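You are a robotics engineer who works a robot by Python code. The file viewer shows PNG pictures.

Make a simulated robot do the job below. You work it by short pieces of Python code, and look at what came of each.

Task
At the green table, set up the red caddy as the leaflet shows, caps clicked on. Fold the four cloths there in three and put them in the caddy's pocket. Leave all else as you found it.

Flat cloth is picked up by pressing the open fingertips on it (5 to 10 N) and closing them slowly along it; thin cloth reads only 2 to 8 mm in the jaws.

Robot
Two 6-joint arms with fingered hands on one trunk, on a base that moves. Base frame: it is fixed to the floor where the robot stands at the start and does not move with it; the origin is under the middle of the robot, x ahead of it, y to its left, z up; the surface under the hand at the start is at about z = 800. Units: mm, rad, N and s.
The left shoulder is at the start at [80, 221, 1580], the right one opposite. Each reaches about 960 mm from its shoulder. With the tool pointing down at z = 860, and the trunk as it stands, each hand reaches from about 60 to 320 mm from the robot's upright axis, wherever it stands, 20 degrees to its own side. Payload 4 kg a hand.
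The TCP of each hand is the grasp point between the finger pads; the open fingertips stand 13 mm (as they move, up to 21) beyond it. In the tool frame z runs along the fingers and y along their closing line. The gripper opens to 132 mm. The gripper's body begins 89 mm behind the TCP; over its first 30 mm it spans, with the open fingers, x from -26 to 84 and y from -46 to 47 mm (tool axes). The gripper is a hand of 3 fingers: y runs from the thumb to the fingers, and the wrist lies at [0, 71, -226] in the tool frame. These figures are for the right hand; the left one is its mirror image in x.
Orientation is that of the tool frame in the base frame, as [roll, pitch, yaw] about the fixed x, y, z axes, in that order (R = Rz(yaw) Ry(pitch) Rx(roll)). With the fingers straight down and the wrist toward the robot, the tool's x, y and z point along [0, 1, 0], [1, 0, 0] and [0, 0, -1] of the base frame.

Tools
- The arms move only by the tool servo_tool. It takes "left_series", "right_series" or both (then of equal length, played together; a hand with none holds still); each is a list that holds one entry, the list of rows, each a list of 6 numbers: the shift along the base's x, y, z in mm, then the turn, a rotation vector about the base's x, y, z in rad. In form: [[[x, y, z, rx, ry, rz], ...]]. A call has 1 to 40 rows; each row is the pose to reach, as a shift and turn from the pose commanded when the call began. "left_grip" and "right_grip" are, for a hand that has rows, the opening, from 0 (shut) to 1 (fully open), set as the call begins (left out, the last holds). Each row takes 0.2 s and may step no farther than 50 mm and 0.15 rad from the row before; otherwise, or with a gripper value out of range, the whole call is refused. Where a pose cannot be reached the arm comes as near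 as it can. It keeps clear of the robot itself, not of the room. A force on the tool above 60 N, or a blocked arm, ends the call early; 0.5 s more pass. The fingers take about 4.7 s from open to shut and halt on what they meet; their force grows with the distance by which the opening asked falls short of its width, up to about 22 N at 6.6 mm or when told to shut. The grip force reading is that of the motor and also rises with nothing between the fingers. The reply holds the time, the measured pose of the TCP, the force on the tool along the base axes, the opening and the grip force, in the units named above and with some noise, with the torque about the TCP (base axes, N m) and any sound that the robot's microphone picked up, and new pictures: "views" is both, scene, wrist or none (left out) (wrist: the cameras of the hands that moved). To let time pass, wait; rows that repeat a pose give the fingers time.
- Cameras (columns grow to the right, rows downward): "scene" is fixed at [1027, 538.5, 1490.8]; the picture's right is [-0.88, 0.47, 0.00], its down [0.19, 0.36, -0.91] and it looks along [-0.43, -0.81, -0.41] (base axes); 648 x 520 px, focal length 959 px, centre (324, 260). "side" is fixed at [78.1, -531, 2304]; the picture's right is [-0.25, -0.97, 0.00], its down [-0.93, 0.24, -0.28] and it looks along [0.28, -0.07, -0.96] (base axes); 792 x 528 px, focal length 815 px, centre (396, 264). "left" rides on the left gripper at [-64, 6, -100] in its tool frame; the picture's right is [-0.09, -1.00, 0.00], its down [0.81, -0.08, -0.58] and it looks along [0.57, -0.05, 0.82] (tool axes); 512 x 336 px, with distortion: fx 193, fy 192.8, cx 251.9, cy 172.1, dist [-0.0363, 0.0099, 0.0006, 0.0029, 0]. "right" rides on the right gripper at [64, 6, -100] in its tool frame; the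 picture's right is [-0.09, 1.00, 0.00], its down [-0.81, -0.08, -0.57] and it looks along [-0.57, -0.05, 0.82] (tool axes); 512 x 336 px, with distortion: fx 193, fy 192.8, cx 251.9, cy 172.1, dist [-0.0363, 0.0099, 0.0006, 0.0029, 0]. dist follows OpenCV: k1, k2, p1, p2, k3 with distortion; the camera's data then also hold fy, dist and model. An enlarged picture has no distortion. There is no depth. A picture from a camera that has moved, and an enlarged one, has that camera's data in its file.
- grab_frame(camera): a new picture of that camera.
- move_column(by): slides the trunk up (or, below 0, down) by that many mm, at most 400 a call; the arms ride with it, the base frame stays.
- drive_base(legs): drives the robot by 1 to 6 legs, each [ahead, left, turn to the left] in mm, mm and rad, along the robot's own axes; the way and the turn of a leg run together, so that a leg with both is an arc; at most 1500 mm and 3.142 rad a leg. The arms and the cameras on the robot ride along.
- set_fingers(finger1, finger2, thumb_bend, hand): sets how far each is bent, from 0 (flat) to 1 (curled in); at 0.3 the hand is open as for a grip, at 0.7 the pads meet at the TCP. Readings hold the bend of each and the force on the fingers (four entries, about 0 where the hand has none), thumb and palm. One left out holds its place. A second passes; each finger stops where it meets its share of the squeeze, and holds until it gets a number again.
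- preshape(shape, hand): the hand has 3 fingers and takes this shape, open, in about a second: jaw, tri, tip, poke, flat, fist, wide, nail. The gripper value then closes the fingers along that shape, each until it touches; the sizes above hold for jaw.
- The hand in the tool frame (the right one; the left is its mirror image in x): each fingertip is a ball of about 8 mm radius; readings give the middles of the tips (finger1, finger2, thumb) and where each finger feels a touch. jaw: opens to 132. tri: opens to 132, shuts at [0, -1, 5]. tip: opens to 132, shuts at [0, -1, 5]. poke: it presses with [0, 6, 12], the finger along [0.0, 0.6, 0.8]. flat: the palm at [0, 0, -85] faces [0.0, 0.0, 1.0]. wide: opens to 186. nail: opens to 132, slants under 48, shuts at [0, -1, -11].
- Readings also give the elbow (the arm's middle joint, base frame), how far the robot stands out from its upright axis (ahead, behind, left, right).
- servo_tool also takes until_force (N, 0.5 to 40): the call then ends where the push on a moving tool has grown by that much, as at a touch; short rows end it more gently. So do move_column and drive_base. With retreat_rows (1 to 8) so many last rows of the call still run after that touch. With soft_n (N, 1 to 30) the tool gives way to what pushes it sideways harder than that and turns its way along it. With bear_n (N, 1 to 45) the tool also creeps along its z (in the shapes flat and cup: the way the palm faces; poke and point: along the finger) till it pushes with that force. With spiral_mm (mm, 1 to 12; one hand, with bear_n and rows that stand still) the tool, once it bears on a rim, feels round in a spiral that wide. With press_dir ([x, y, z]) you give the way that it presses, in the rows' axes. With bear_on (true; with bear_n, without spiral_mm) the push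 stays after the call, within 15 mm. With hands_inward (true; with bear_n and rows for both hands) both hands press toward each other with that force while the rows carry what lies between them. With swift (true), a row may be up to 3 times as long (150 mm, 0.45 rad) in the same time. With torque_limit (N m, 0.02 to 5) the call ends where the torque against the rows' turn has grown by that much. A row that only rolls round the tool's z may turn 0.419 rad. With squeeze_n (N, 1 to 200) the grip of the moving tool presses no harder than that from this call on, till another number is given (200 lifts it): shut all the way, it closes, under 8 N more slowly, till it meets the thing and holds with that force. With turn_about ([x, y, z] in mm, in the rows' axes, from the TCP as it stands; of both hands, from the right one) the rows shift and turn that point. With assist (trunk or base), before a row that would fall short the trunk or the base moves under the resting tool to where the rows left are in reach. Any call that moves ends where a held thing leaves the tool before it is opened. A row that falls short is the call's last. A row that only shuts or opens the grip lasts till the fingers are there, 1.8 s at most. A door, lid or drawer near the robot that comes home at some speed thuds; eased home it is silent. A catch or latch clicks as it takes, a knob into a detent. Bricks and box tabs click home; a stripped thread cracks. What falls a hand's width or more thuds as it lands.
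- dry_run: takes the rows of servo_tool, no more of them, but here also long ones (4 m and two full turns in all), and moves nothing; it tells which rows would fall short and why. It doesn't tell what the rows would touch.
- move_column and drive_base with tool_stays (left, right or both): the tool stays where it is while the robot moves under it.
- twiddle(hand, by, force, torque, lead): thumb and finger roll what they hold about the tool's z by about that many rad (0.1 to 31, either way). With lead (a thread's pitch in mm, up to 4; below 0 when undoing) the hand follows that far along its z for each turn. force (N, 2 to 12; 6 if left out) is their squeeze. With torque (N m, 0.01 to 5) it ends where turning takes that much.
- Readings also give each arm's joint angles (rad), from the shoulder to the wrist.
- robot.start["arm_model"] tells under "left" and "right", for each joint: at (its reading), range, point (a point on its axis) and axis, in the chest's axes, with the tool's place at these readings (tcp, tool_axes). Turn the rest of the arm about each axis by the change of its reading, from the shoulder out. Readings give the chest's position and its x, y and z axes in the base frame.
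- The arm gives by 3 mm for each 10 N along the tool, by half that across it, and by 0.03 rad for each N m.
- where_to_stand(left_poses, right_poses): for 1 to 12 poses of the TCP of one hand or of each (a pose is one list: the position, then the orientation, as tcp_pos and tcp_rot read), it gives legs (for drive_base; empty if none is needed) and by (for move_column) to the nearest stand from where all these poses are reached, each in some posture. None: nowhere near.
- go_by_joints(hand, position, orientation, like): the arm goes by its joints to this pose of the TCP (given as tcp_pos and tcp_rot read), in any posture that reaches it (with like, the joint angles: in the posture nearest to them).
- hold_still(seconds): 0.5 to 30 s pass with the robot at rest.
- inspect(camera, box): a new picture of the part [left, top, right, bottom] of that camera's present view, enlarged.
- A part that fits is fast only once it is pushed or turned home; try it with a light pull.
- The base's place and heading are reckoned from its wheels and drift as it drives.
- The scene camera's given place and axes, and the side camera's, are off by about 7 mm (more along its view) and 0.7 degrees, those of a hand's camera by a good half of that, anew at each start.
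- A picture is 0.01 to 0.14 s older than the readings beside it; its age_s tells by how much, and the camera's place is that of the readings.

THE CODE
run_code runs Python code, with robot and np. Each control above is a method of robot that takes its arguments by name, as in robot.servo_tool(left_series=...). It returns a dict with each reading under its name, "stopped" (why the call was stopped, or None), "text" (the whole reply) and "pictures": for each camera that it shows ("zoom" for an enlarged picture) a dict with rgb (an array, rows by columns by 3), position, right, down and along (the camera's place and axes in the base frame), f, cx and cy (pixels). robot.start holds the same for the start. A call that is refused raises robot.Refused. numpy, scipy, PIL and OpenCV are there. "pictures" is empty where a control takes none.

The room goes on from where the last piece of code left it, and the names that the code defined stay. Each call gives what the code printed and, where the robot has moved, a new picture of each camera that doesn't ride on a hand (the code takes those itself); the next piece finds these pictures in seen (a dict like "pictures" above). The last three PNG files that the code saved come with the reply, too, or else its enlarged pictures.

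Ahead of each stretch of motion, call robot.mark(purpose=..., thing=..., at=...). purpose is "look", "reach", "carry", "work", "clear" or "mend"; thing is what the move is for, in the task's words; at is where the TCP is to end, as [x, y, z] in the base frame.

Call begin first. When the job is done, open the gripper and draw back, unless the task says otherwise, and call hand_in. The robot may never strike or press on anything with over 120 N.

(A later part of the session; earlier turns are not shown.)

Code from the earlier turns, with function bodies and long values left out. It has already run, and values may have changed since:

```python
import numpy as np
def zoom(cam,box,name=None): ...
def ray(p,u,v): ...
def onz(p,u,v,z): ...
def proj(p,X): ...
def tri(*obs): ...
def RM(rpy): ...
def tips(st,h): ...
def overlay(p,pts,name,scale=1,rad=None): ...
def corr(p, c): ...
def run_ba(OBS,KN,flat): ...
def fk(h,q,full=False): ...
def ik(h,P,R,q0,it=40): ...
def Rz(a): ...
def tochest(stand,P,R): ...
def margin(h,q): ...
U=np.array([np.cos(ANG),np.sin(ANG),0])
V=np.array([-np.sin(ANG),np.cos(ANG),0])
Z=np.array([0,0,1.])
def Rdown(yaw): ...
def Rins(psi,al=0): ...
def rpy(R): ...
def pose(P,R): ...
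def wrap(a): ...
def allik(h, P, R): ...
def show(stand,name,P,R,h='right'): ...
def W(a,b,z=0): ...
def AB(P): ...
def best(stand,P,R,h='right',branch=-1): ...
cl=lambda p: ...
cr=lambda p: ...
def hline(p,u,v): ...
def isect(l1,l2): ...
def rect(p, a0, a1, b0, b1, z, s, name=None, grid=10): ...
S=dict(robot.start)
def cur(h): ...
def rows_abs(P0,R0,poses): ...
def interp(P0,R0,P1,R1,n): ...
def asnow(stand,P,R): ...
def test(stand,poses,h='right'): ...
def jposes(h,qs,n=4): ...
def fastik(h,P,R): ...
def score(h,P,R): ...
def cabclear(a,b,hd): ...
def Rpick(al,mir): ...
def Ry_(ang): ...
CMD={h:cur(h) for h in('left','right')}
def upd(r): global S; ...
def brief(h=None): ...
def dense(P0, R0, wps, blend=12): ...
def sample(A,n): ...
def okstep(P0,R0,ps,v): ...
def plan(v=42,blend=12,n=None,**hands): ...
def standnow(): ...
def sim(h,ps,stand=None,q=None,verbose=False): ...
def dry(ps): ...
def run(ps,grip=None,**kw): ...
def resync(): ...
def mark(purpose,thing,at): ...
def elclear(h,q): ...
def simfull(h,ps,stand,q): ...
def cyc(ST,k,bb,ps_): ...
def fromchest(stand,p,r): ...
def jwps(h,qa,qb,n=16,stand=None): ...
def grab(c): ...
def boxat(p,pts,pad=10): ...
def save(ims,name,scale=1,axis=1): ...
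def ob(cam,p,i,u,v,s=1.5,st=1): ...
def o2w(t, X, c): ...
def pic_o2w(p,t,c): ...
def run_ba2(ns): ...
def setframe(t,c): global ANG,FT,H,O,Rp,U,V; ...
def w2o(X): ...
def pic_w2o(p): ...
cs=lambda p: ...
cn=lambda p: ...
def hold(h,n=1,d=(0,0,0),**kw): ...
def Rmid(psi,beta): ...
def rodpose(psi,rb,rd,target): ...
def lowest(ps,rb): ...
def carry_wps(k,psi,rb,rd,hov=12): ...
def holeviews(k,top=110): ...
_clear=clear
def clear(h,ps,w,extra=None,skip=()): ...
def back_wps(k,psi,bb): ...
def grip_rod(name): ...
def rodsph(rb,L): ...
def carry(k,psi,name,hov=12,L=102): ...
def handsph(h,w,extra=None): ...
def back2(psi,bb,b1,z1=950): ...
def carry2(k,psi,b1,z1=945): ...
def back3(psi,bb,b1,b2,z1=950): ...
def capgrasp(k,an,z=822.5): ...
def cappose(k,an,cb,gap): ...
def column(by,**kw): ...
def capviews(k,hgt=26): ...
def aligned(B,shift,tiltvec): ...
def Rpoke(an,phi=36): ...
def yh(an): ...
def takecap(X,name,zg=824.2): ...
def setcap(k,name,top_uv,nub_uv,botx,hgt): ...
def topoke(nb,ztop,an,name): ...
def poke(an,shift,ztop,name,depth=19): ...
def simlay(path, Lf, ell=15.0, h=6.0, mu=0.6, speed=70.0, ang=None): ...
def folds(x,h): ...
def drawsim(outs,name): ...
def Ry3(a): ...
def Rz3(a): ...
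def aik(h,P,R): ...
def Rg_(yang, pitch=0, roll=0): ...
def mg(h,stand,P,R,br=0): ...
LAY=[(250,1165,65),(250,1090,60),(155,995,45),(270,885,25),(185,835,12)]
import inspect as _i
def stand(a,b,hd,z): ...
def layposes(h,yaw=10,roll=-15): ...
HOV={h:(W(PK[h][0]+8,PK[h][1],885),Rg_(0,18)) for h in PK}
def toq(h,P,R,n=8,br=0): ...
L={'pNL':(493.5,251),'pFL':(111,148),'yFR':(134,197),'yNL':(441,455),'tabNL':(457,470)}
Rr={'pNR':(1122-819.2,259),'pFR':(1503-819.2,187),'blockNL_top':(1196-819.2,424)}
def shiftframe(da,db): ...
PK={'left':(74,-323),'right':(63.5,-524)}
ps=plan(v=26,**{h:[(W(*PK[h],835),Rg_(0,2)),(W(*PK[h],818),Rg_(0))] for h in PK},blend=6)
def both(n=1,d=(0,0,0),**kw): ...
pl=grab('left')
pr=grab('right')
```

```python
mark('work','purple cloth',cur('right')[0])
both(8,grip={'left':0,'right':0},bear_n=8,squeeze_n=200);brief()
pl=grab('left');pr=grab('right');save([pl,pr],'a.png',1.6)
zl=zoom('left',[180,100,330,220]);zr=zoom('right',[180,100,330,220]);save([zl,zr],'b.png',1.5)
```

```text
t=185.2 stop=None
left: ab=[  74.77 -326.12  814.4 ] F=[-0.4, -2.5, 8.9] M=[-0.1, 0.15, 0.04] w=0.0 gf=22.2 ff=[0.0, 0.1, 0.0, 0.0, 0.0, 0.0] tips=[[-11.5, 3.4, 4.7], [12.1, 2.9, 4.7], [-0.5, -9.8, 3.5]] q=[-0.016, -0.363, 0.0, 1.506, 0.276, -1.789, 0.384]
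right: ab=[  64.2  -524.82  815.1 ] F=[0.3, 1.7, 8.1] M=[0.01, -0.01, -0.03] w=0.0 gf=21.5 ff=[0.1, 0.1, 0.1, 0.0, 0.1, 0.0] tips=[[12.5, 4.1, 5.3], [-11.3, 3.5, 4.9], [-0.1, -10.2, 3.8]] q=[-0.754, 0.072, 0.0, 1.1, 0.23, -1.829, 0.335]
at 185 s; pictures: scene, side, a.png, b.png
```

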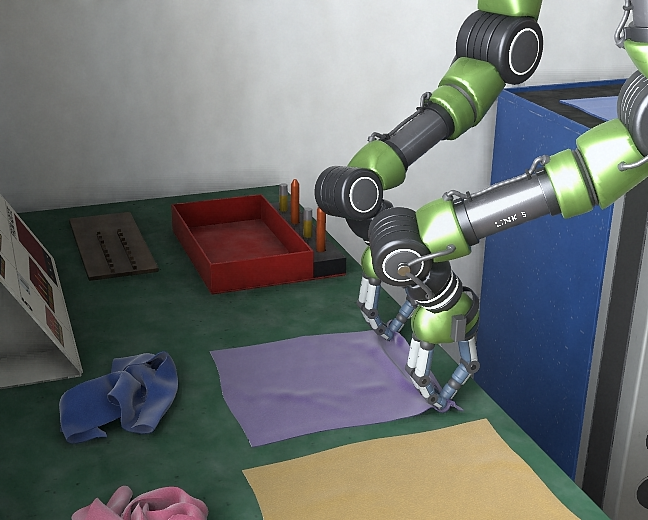

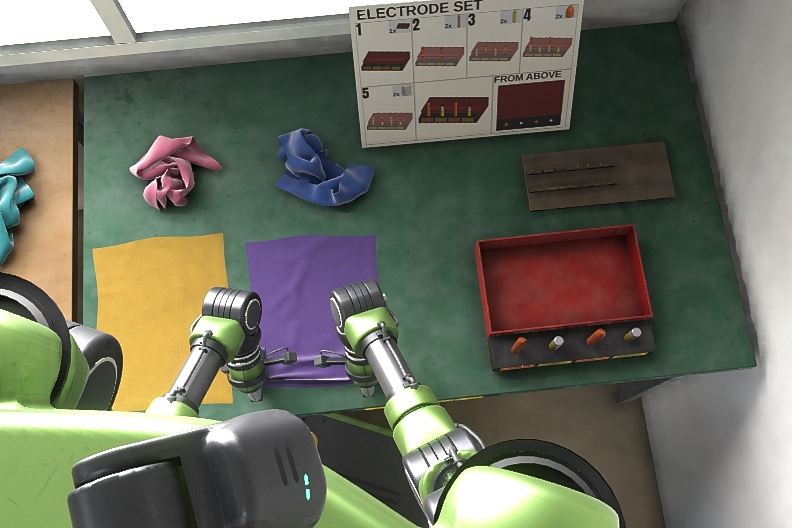

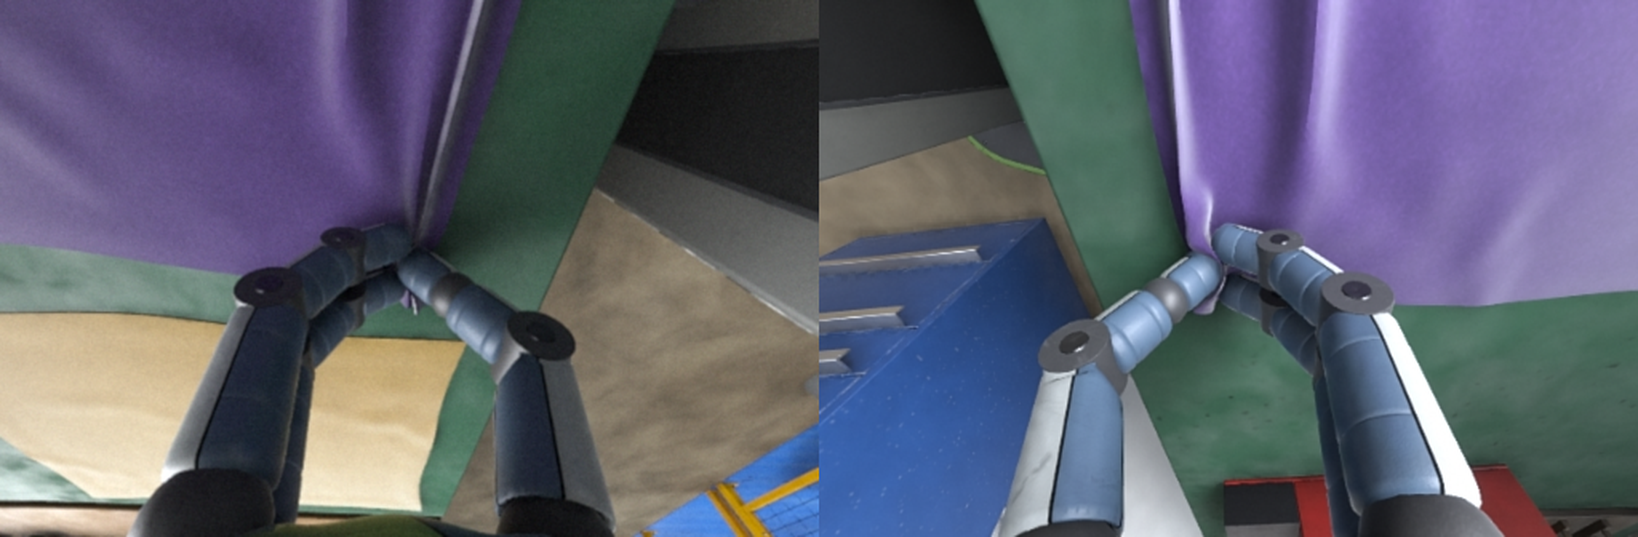

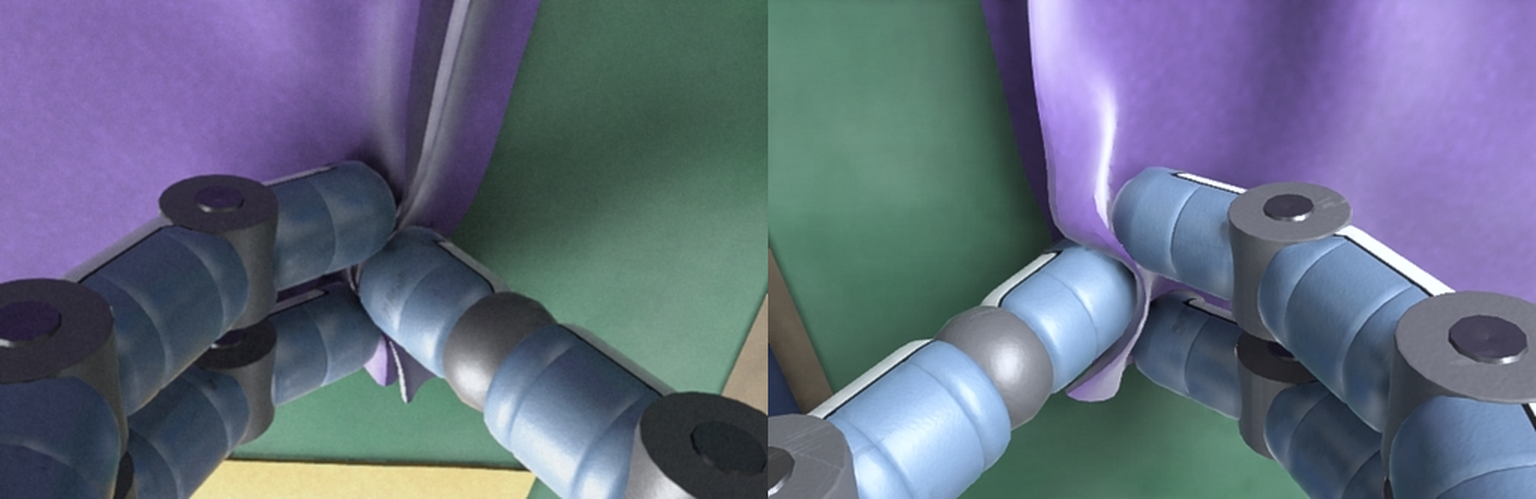

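```python
def pair(a,bc,z,pitch,sp=198,yaw=0,roll=0,da=0):
    return {'left':(W(a+da,bc+sp/2,z),Rg_(yaw,pitch,roll)),'right':(W(a-da,bc-sp/2,z),Rg_(yaw,pitch,roll))}
def pw(L): return {h:[x[h] for x in L] for h in('left','right')}
x,y,hd,_=standnow()
for yaw,roll in((0,0),(0,-10),(10,-15),(5,-8)):
  for z in(1460,1480,1500,1520,1580):
    st=(x,y,hd,z)
    print(yaw,roll,z,[[round(float(mg(h,st,*pair(a,-904,zz,p,198,yaw,roll)[h])),2) for a,zz,p in LAY] for h in('left','right')])
  print({h:_clear(h,[pair(a,-904,zz,p,198,yaw,roll)[h] for a,zz,p in LAY],30) for h in CMD})
```

```text
0 0 1460 [[0.04, 0.15, 0.2, 0.11, -1.0], [0.02, 0.12, 0.07, 0.24, 0.18]]
0 0 1480 [[0.08, 0.2, 0.26, -1.0, -1.0], [0.07, 0.17, 0.12, 0.3, 0.25]]
0 0 1500 [[0.12, 0.24, 0.31, -1.0, -1.0], [0.12, 0.22, 0.18, 0.38, 0.31]]
0 0 1520 [[0.16, 0.29, 0.37, -1.0, -1.0], [0.17, 0.28, 0.23, 0.28, 0.16]]
0 0 1580 [[0.3, 0.45, 0.5, -1.0, -1.0], [0.32, 0.44, 0.41, -1.0, -1.0]]
{'left': {'table': (18, 4, 38), 'wN': (15, 4, 32), 'wF': (21, 3, 38), 'wL': (22, 4, 25), 'r1': (29, 4, 5)}, 'right': {'table': (18, 4, 38), 'wN': (15, 4, 32), 'wF': (21, 3, 38), 'wR': (23, 4, 25)}}
0 -10 1460 [[0.14, 0.26, 0.32, 0.48, 0.3], [0.11, 0.23, 0.19, 0.29, 0.21]]
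0 -10 1480 [[0.19, 0.31, 0.37, 0.35, 0.16], [0.17, 0.28, 0.25, 0.35, 0.28]]
0 -10 1500 [[0.23, 0.36, 0.43, 0.22, 0.01], [0.22, 0.34, 0.31, 0.41, 0.34]]
0 -10 1520 [[0.28, 0.41, 0.48, 0.08, -1.0], [0.27, 0.39, 0.36, 0.48, 0.37]]
0 -10 1580 [[0.42, 0.57, 0.67, -1.0, -1.0], [0.44, 0.56, 0.54, 0.04, -1.0]]
{'left': {'table': (18, 4, 38), 'wN': (15, 4, 32), 'wF': (21, 3, 38), 'wL': (19, 4, 25)}, 'right': {'table': (18, 4, 38), 'wN': (15, 4, 32), 'wF': (21, 3, 38), 'wR': (26, 4, 28)}}
10 -15 1460 [[0.31, 0.43, 0.5, 0.64, 0.54], [0.26, 0.38, 0.36, 0.37, 0.3]]
10 -15 1480 [[0.35, 0.48, 0.55, 0.59, 0.39], [0.31, 0.43, 0.42, 0.43, 0.35]]
10 -15 1500 [[0.4, 0.53, 0.61, 0.45, 0.24], [0.37, 0.49, 0.47, 0.49, 0.41]]
10 -15 1520 [[0.45, 0.58, 0.66, 0.31, 0.08], [0.43, 0.55, 0.53, 0.55, 0.48]]
10 -15 1580 [[0.59, 0.74, 0.84, -1.0, -1.0], [0.6, 0.72, 0.67, 0.14, -1.0]]
{'left': {'table': (19, 4, 38), 'wN': (16, 4, 32), 'wF': (21, 3, 28), 'wL': (11, 4, 24)}, 'right': {'table': (19, 4, 38), 'wN': (16, 4, 32), 'wF': (21, 3, 18)}}
5 -8 1460 [[0.17, 0.29, 0.34, 0.46, 0.29], [0.13, 0.24, 0.21, 0.3, 0.23]]
5 -8 1480 [[0.21, 0.33, 0.4, 0.34, 0.14], [0.18, 0.3, 0.27, 0.36, 0.29]]
5 -8 1500 [[0.26, 0.38, 0.45, 0.2, -0.01], [0.24, 0.35, 0.33, 0.43, 0.36]]
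5 -8 1520 [[0.3, 0.43, 0.51, 0.06, -1.0], [0.29, 0.41, 0.38, 0.49, 0.36]]
5 -8 1580 [[0.44, 0.59, 0.69, -1.0, -1.0], [0.46, 0.58, 0.55, 0.03, -1.0]]
{'left': {'table': (18, 4, 38), 'wN': (15, 4, 32), 'wF': (21, 3, 38), 'wL': (17, 4, 25)}, 'right': {'table': (18, 4, 38), 'wN': (15, 4, 32), 'wF': (21, 3, 38), 'wR': (28, 4, 28)}}
at 185 s; pictures: none, as the robot has not moved
```

```python
resync()
L=[pair(75,-425,850,8,198,0,0,4),pair(150,-432,985,42,198,0,-5,1),pair(215,-470,1120,60,198,0,-8)]
ps=plan(v=36,**pw(L));print(len(ps['left']),{h:sim(h,ps[h])['worst'][:2] for h in ps},dry(ps).split('\n')[0])
mark('carry','purple cloth',L[-1]['right'][0])
run(ps);brief()
pl=grab('left');pr=grab('right');save([pl,pr],'a.png',1.6)
```

```text
13 {'left': (np.float64(0.12), 12), 'right': (np.float64(0.17), 1)} every row is in reach
t=188.4 stop=None
left: ab=[ 215.17 -370.04 1118.2 ] F=[-0.8, -3.1, -1.4] M=[-0.13, -0.24, -0.01] w=0.0 gf=22.2 ff=[0.0, 0.0, 0.0, 0.0, 0.0, 0.1] tips=[[-11.7, 3.4, 4.6], [12.1, 2.9, 4.7], [-0.7, -8.3, 3.5]] q=[-0.457, -0.681, 0.0, 2.435, -0.183, -1.424, 0.89]
right: ab=[ 214.81 -569.48 1118.3 ] F=[-0.1, 1.9, -0.8] M=[0.08, -0.19, 0.23] w=0.0 gf=21.6 ff=[0.0, 0.1, 0.0, 0.0, 0.0, 0.0] tips=[[12.5, 4.1, 5.3], [-11.3, 3.5, 4.9], [-0.1, -10.2, 3.8]] q=[-0.78, -0.236, 0.0, 2.164, -0.25, -1.644, 0.3]
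at 190 s; pictures: scene, side, a.png
```

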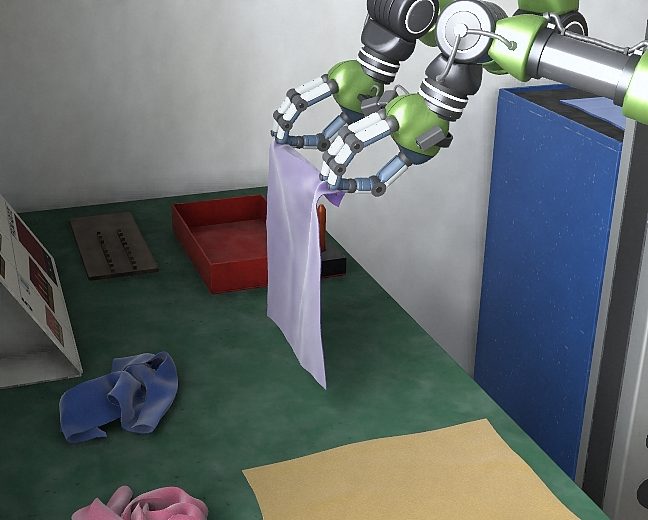

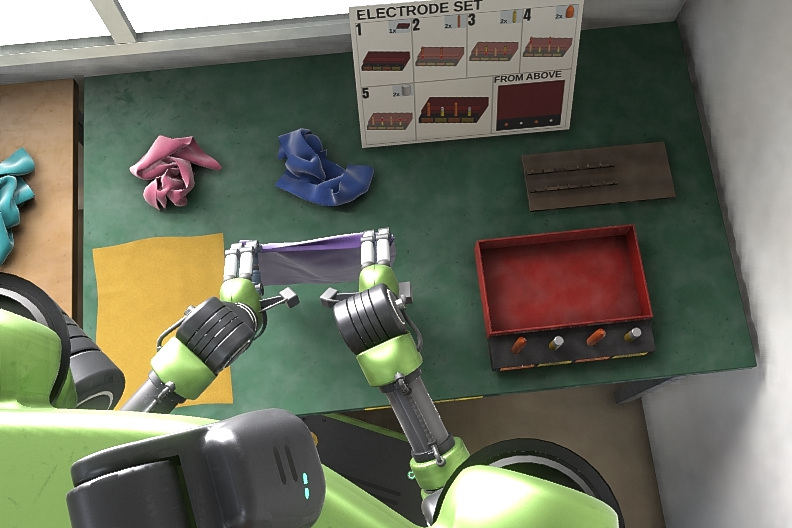

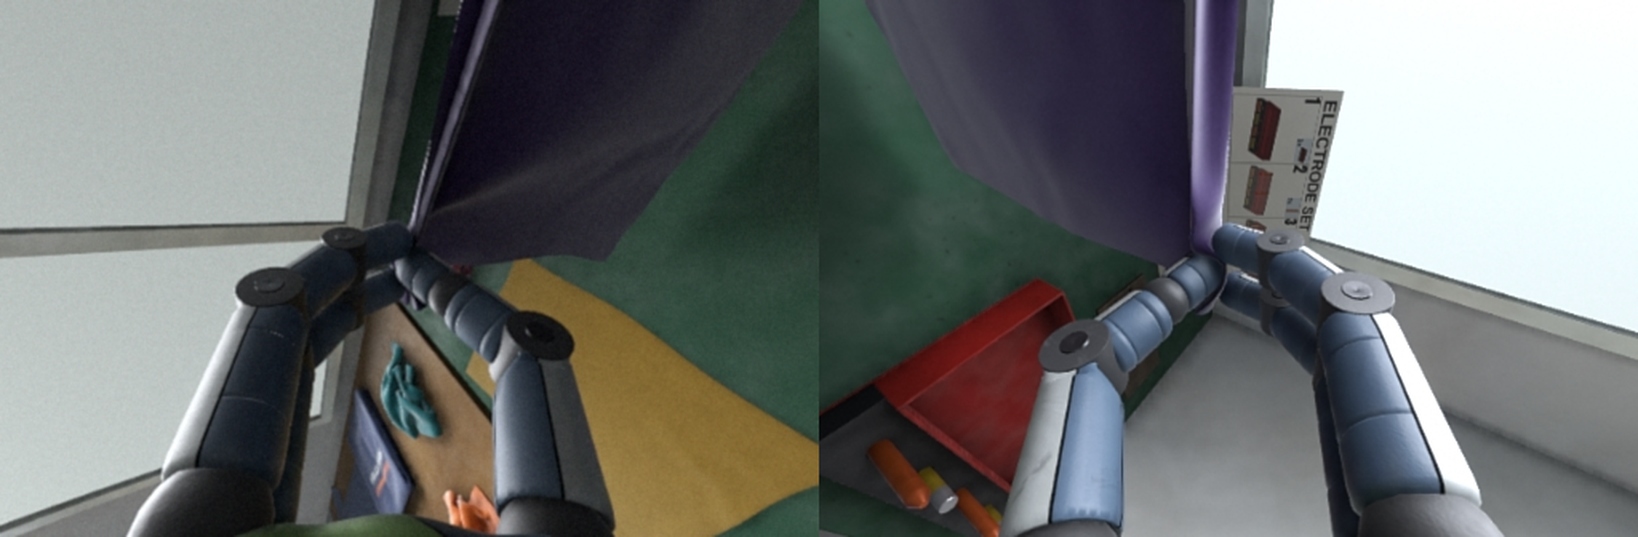

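```python
sc=cn(seen['scene'])
for n,o in (('L',[(sc,326,389),(cl(pl),609/1.6,260/1.6)]),('R',[(sc,268,316),(cr(pr),(955-819.2)/1.6,168/1.6)])):
    t=tri(*o);print(n,AB(t[0]),t[1:])
z1=zoom('scene',[230,110,420,400]);save([z1],'a.png',1.5)
```

```text
L [ 237.44 -336.28  851.8 ] ([2.8, 2.8],)
R [ 237.68 -586.36  836.5 ] ([2.7, 2.7],)
at 191 s; pictures: a.png
```

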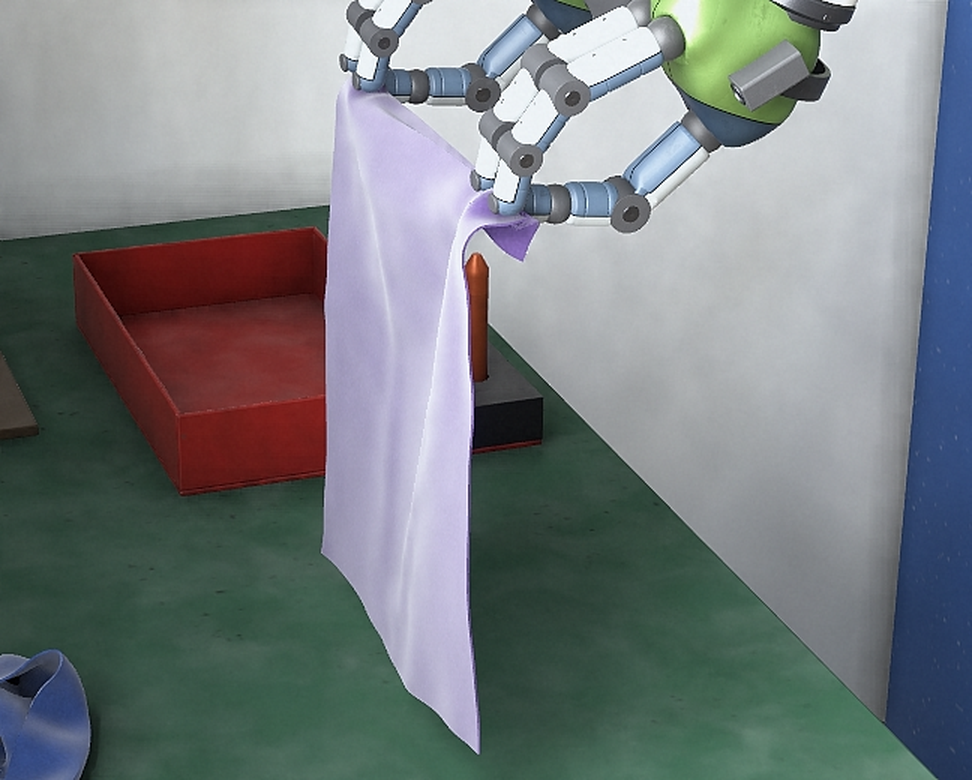

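```python
outs=[]
for ell in(12,15,19):
    for path in ([(264,290),(264,282),(168,185),(272,78),(195,28)],[(264,290),(262,278),(160,182),(268,76),(195,28)]):
        o,h=simlay(path,280,ell);print(ell,path[2:4],folds(o[-1],h))
    outs.append([x-[100,0] for x in o])
drawsim(outs,'a.png')
```

```text
12 [(168, 185), (272, 78)] {'free': np.float64(264.0), 'f1': (np.float64(264.0), 0), 'f2': (np.float64(162.0), 107), 'end': array([195.,  28.])}
12 [(160, 182), (268, 76)] {'free': np.float64(264.0), 'f1': (np.float64(271.0), 12), 'f2': (np.float64(170.0), 119), 'end': array([195.,  28.])}
15 [(168, 185), (272, 78)] {'free': np.float64(264.0), 'f1': (np.float64(264.0), 0), 'f2': (np.float64(163.0), 107), 'end': array([195.,  28.])}
15 [(160, 182), (268, 76)] {'free': np.float64(279.0), 'f1': (np.float64(279.0), 0), 'f2': (np.float64(167.0), 113), 'end': array([195.,  28.])}
19 [(168, 185), (272, 78)] {'free': np.float64(285.0), 'f1': (np.float64(285.0), 0), 'f2': (np.float64(175.0), 113), 'end': array([195.,  28.])}
19 [(160, 182), (268, 76)] {'free': np.float64(282.0), 'f1': (np.float64(282.0), 0), 'f2': (np.float64(171.0), 113), 'end': array([195.,  28.])}
at 191 s; pictures: a.png
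```

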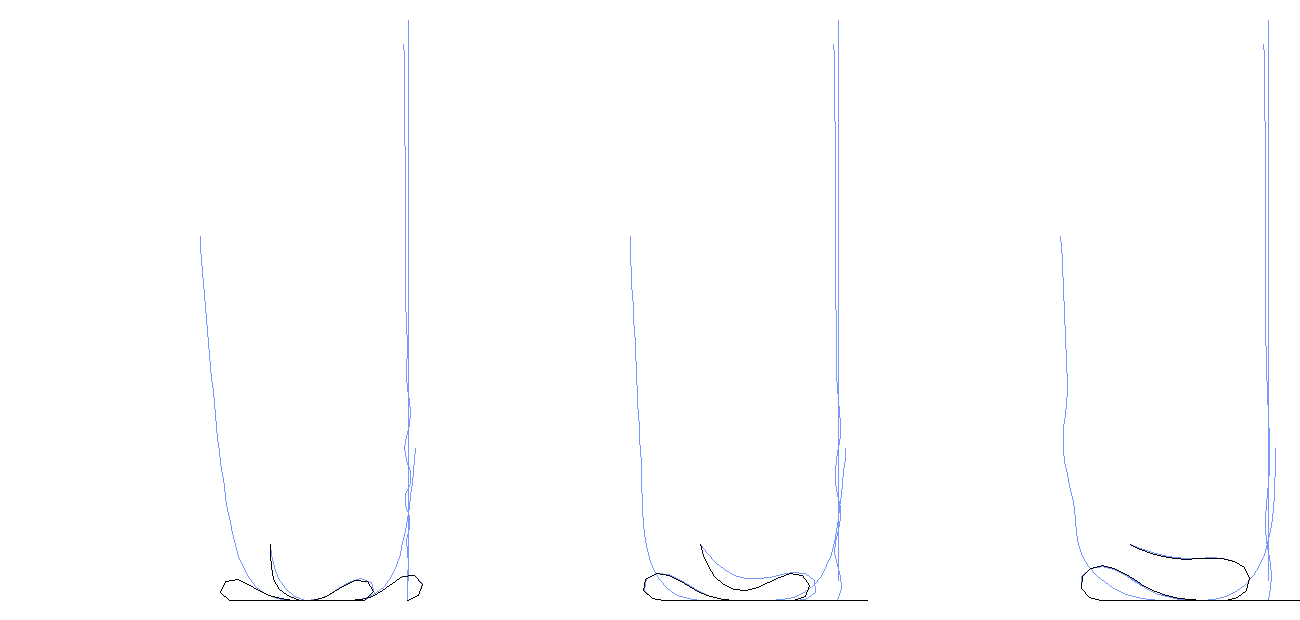

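```python
def revs(x,h,tol=2.5):
    xr=x[::-1,0];out=[(int(round(xr[0])),0)];d=0;ie=0
    for i in range(1,len(xr)):
        if d==0:
            if abs(xr[i]-xr[0])>tol: d=np.sign(xr[i]-xr[0]);ie=i
        elif (xr[i]-xr[ie])*d>0: ie=i
        elif (xr[ie]-xr[i])*d>tol: out.append((int(round(xr[ie])),int(round(ie*h))));d=-d;ie=i
    return out
import time;t0=time.time()
P1=[(266,292),(266,288),(236,272),(155,180),(170,160),(272,72),(262,50),(205,24)]
P2=[(266,292),(266,288),(246,276),(150,178),(275,70),(205,24)]
outs=[]
for P in(P1,P2):
    for ell in(12,15,18):
        print(ell,[revs(*(lambda o,h:(o[-1],h))(*simlay(P,Lf,ell))) for Lf in(274,280,286)])
    outs.append([x-[100,0] for x in simlay(P,280,15)[0]])
drawsim(outs,'a.png');print(time.time()-t0)
```

```text
12 [[(258, 0), (155, 107), (250, 208)], [(266, 0), (155, 113), (250, 214)], [(266, 0), (153, 113), (250, 220)]]
15 [[(257, 0), (157, 101), (257, 214)], [(276, 0), (164, 113), (258, 220)], [(265, 0), (154, 113), (257, 226)]]
18 [[(256, 0), (158, 101), (258, 214)], [(259, 0), (156, 107), (258, 220)], [(282, 0), (165, 119), (259, 226)]]
12 [[(263, 0), (157, 107), (250, 208)], [(266, 0), (156, 113), (250, 214)], [(278, 0), (160, 119), (251, 220)]]
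15 [[(261, 0), (159, 107), (258, 214)], [(277, 0), (165, 113), (258, 220)], [(266, 0), (155, 113), (257, 226)]]
18 [[(259, 0), (160, 101), (259, 214)], [(276, 0), (166, 113), (259, 220)], [(264, 0), (156, 113), (258, 226)]]
32.26508593559265
at 191 s; pictures: a.png
```

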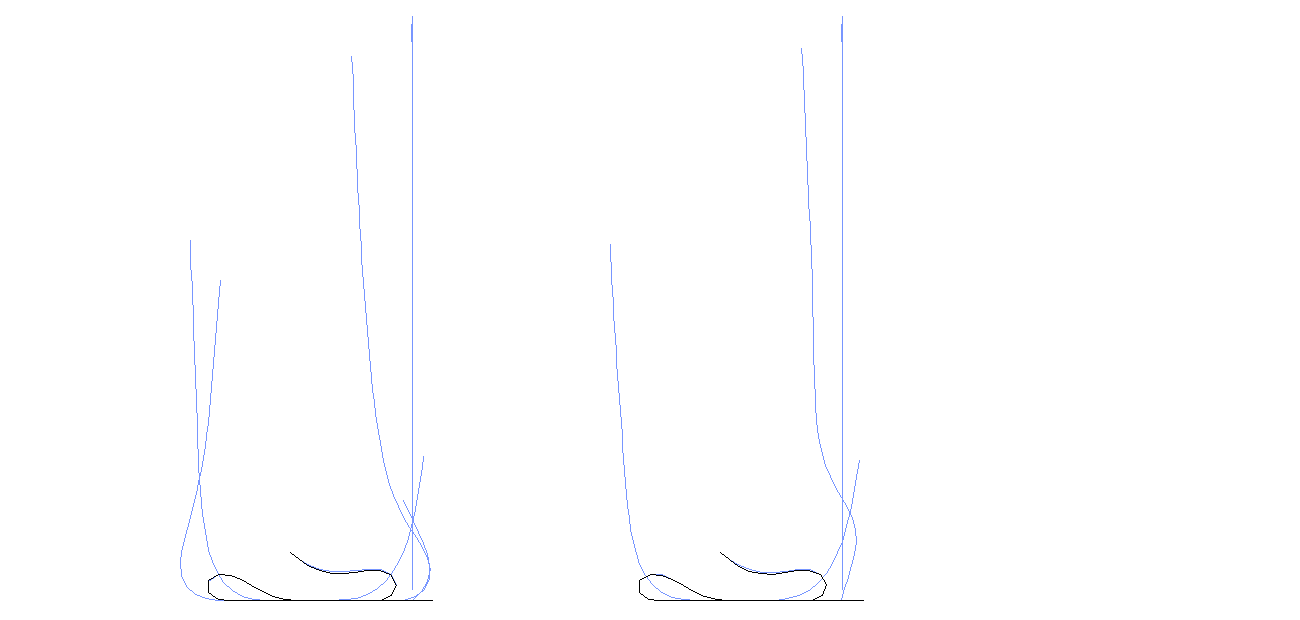

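```python
def pair(a,bc,z,pitch,sp=196,yaw=0,roll=0,da=0,dz=0):
    # a,z are those of the right hand; da,dz are added for the left
    return {'left':(W(a+da,bc+sp/2,z+dz),Rg_(yaw,pitch,roll)),'right':(W(a,bc-sp/2,z),Rg_(yaw,pitch,roll))}
L=[pair(240,-590,1185,65,196,0,-10,0,-6),pair(241,-720,1200,65,196,0,-10,0,-11),pair(241,-901,1200,65,196,0,-10,0,-11)]
ps=plan(v=34,**pw(L));print(len(ps['left']),{h:sim(h,ps[h])['worst'][:2] for h in ps},dry(ps).split('\n')[0],{h:clear(h,ps[h],0) for h in ps})
```

```text
15 {'left': (np.float64(0.12), 0), 'right': (np.float64(0.27), 5)} every row is in reach {'left': {}, 'right': {}}
at 191 s; pictures: scene, side
```

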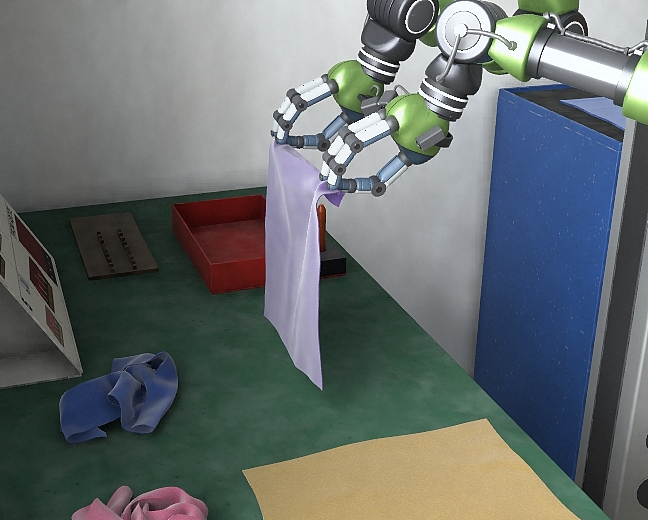

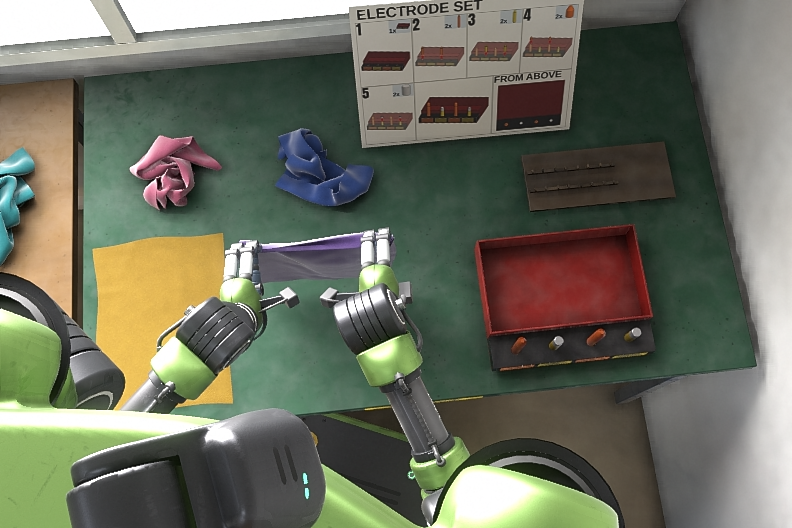

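```python
mark('carry','purple cloth',L[-1]['right'][0])
run(ps);brief();time.sleep(1.0)
pl=grab('left');pr=grab('right');p1=grab('scene');save([pl,pr],'a.png',1.6);save([p1],'b.png',1.6)
```

```text
t=194.9 stop=None
left: ab=[ 241.22 -802.2  1186.1 ] F=[-0.6, -0.7, -0.4] M=[-0.18, -0.11, -0.14] w=0.0 gf=22.8 ff=[0.0, 0.0, 0.0, 0.0, 0.1, 0.1] tips=[[-11.7, 3.4, 4.6], [12.1, 2.9, 4.7], [-0.7, -8.3, 3.5]] q=[-0.979, 0.473, 0.0, 1.445, -0.398, -1.662, 1.335]
right: ab=[  240.16 -1000.32  1197.3 ] F=[-0.2, 0.3, -0.9] M=[0.09, -0.19, 0.28] w=0.0 gf=21.9 ff=[0.1, 0.0, 0.0, 0.0, 0.0, 0.1] tips=[[12.5, 4.1, 5.3], [-11.3, 3.5, 4.9], [-0.1, -10.2, 3.8]] q=[0.461, 0.185, 0.0, 1.909, 0.223, -1.681, -0.833]
at 196 s; pictures: scene, side, a.png, b.png
```

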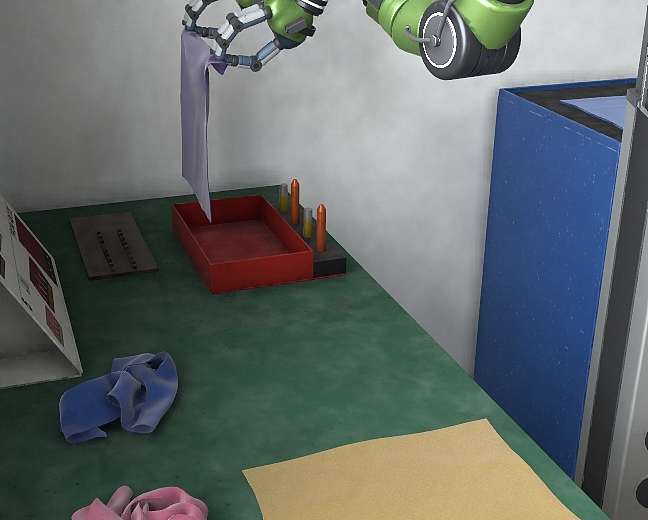

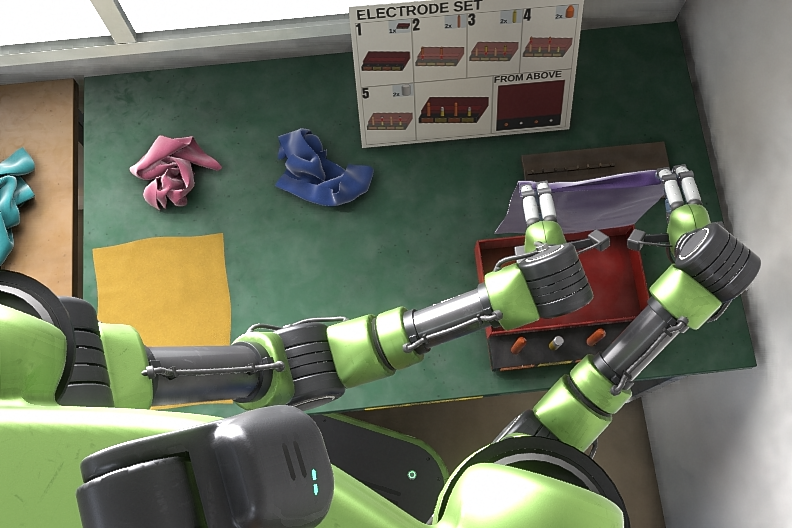

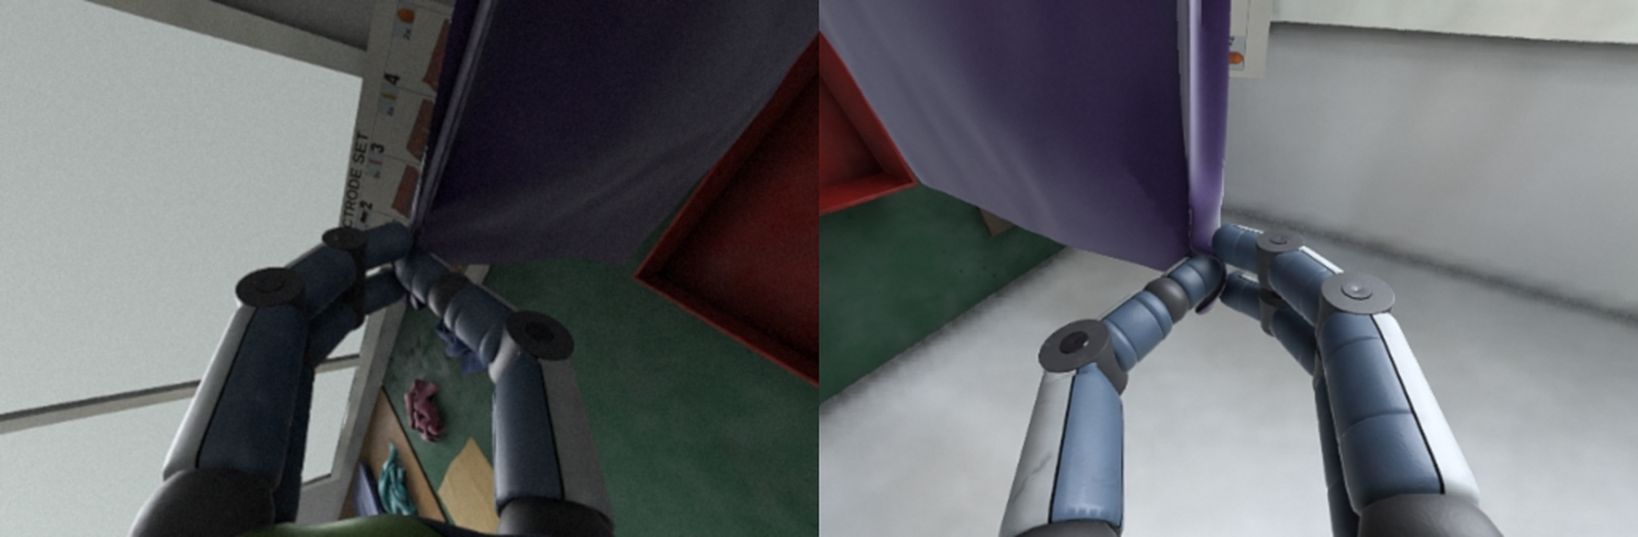

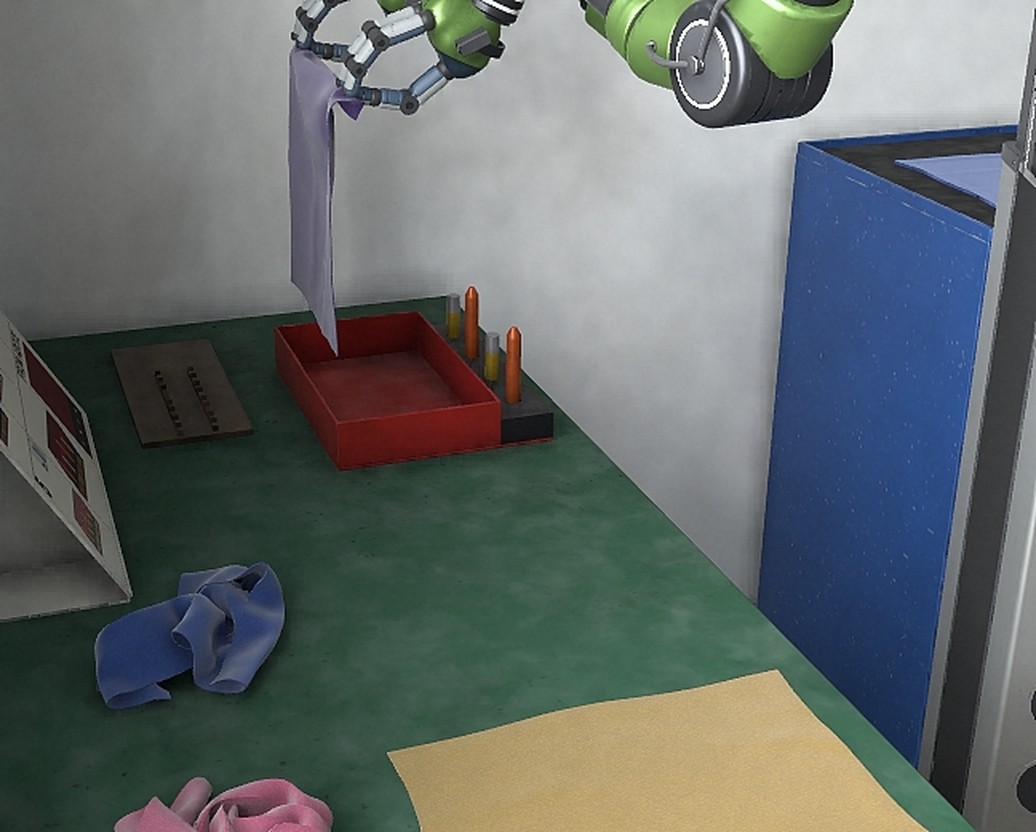

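```python
sc=cn(seen['scene']);sd=cs(seen['side'])
for n,o in (('L',[(sc,211,222),(sd,495,233),(cl(pl),636/1.6,263/1.6)]),('R',[(sc,182,175),(cr(pr),(917-819.2)/1.6,181/1.6)])):
    t=tri(*o);print(n,AB(t[0]),t[1:])
print(AB(onz(cl(pl),634/1.6,278/1.6,855)),AB(onz(cr(pr),(919-819.2)/1.6,185/1.6,855)))
z2=zoom('side',[465,160,715,345]);z1=zoom('scene',[150,140,350,300]);save([z2,z1],'a.png',1.2)
im=rect(cs(z2),180,330,-1080,-730,918,3,'b.png',grid=10)
```

```text
L [ 270.78 -783.14  917.  ] ([1.3, 3.4, 3.6],)
R [  262.23 -1029.75   918.4 ] ([3.0, 3.0],)
[ 282.64 -755.24  855.  ] [  281.36 -1053.7    855.  ]
at 196 s; pictures: a.png, b.png
```

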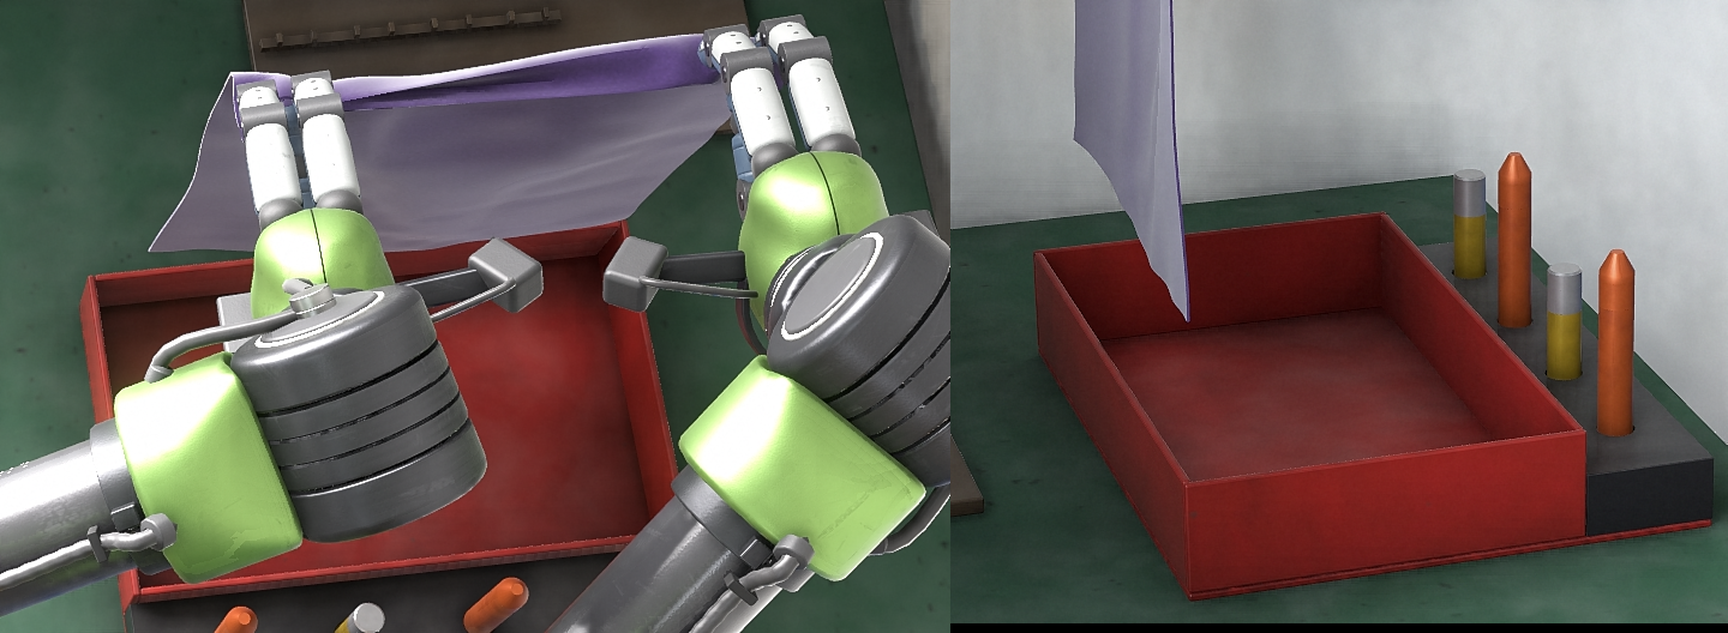

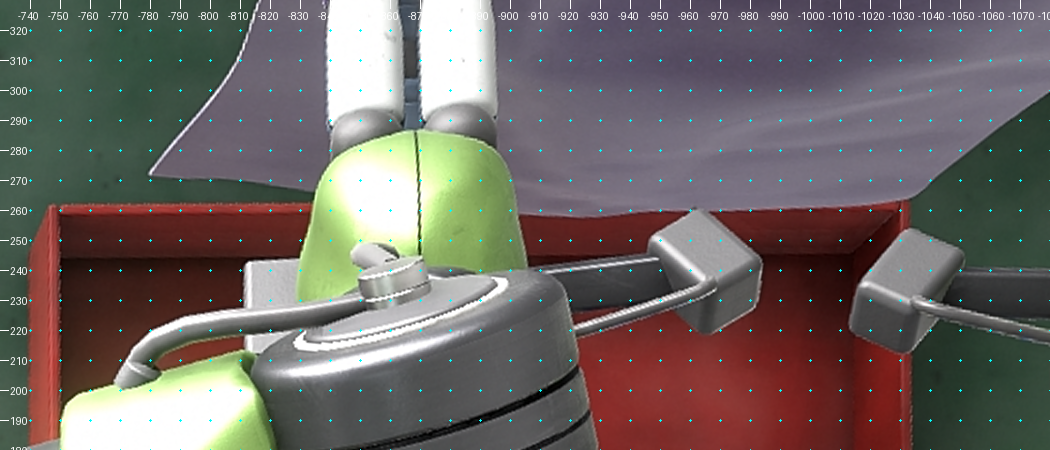

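```python
mark('work','purple cloth',cur('right')[0]-100*Z)
column(-100);brief();print(S['chest position'])
z2=zoom('side',[465,160,715,345]);z1=zoom('scene',[150,140,350,300]);save([z2,z1],'a.png',1.2)
```

```text
t=197.6 stop=None
left: ab=[ 240.52 -801.6  1086.9 ] F=[-0.3, -1.9, -0.8] M=[-0.09, -0.14, -0.03] w=0.0 gf=21.8 ff=[0.1, 0.0, 0.0, 0.1, 0.0, 0.0] tips=[[-11.7, 3.4, 4.6], [12.1, 2.9, 4.7], [-0.7, -8.3, 3.5]] q=[-0.981, 0.473, 0.0, 1.45, -0.4, -1.665, 1.335]
right: ab=[ 240.2  -999.91 1097.8 ] F=[0.1, 0.5, -0.8] M=[0.1, -0.14, 0.26] w=0.0 gf=21.8 ff=[0.0, 0.0, 0.0, 0.0, 0.1, 0.0] tips=[[12.5, 4.1, 5.3], [-11.3, 3.5, 4.9], [-0.1, -10.2, 3.8]] q=[0.461, 0.185, 0.0, 1.911, 0.223, -1.682, -0.831]
[74.8, -390.2, 1479.8]
at 198 s; pictures: scene, side, a.png
```

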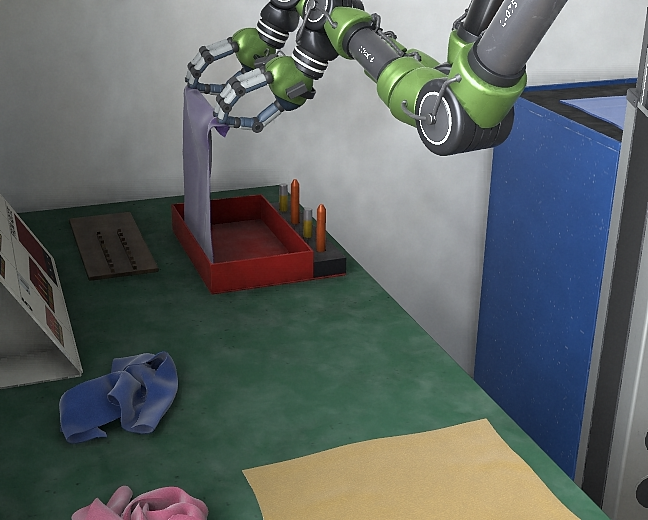

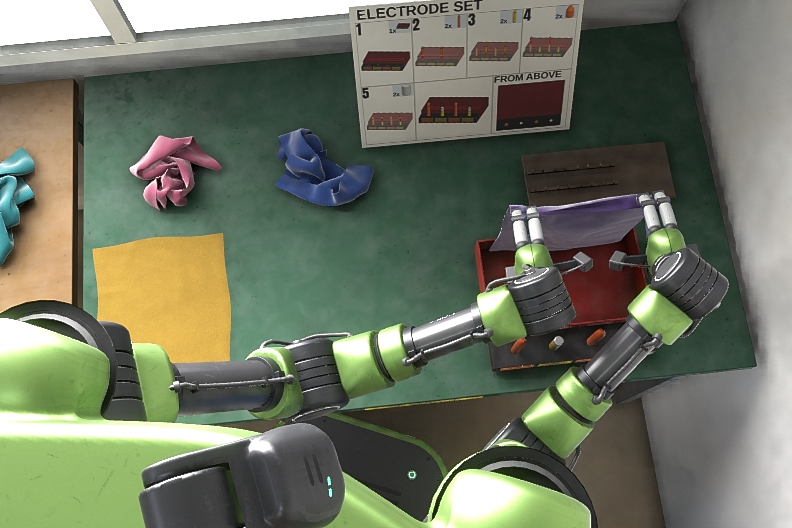

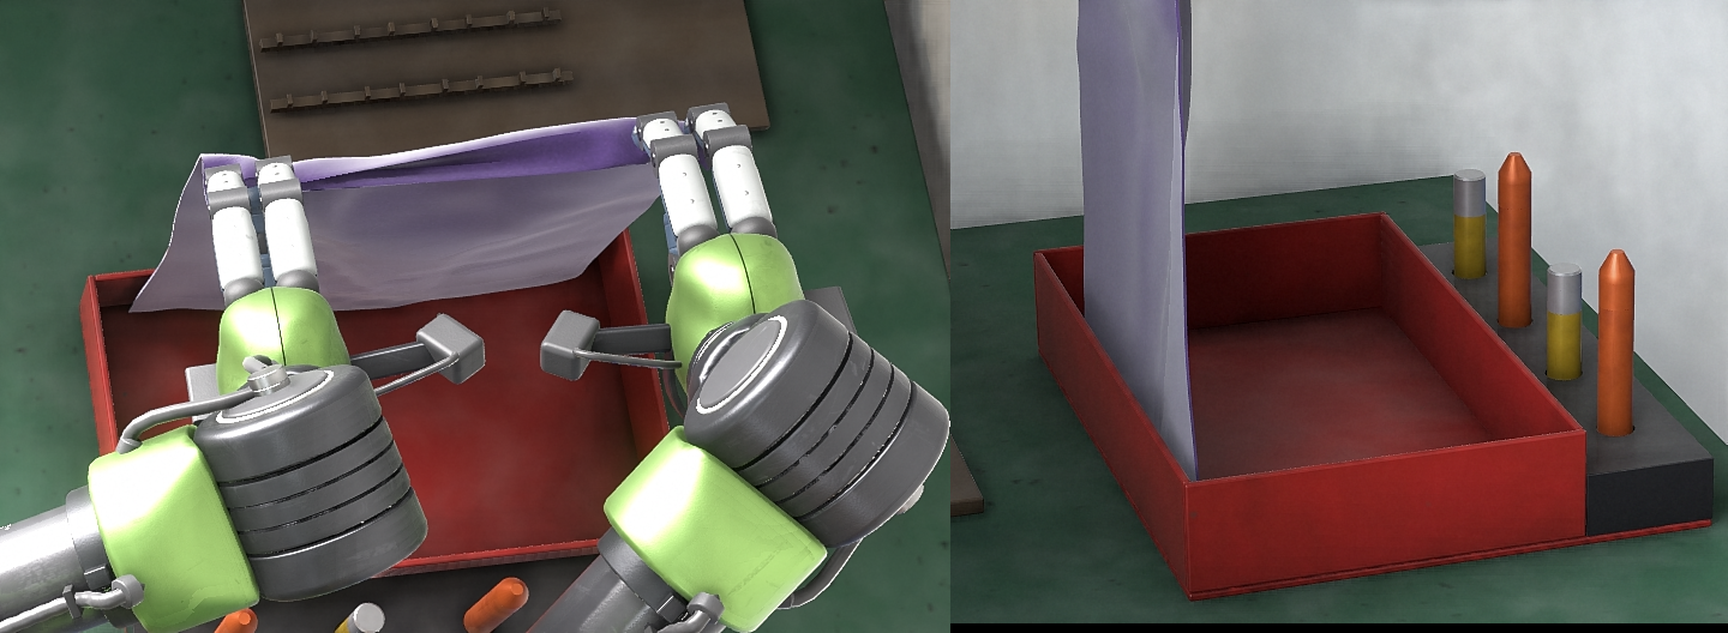

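```python
bc=-901
L=[pair(240,bc,1089,65,198,0,-10,0,-11),pair(215,bc,1075,62,198,0,-10,0,-11),pair(137,bc,989,47,198,0,-10,0,-12)]
ps=plan(v=16,blend=6,**pw(L));print(len(ps['left']),{h:sim(h,ps[h])['worst'][:2] for h in ps},dry(ps).split('\n')[0],{h:clear(h,ps[h],0) for h in ps})
mark('work','purple cloth',L[-1]['right'][0])
run(ps);brief()
z2=zoom('side',[465,180,715,365]);z1=zoom('scene',[150,140,350,300]);save([z2,z1],'a.png',1.2)
pl=grab('left');pr=grab('right');save([pl,pr],'b.png',1.6)
```

```text
12 {'left': (np.float64(0.36), 3), 'right': (np.float64(0.29), 8)} every row is in reach {'left': {}, 'right': {}}
t=200.6 stop=None
left: ab=[ 137.44 -802.26  976.1 ] F=[0.6, -1.9, -1.0] M=[-0.1, -0.03, -0.03] w=0.0 gf=21.4 ff=[0.0, 0.0, 0.0, 0.0, 0.0, 0.1] tips=[[-11.7, 3.4, 4.6], [12.1, 2.9, 4.7], [-0.7, -8.3, 3.5]] q=[-1.063, 0.398, 0.0, 1.372, -0.105, -1.578, 1.471]
right: ab=[  136.92 -1000.6    988.2 ] F=[0.2, 0.8, -0.5] M=[0.12, -0.08, 0.17] w=0.0 gf=22.6 ff=[0.0, 0.0, 0.0, 0.1, 0.0, 0.0] tips=[[12.5, 4.1, 5.3], [-11.3, 3.5, 4.9], [-0.1, -10.2, 3.8]] q=[0.539, 0.037, 0.0, 1.894, 0.002, -1.707, -0.956]
at 201 s; pictures: scene, side, a.png, b.png
```

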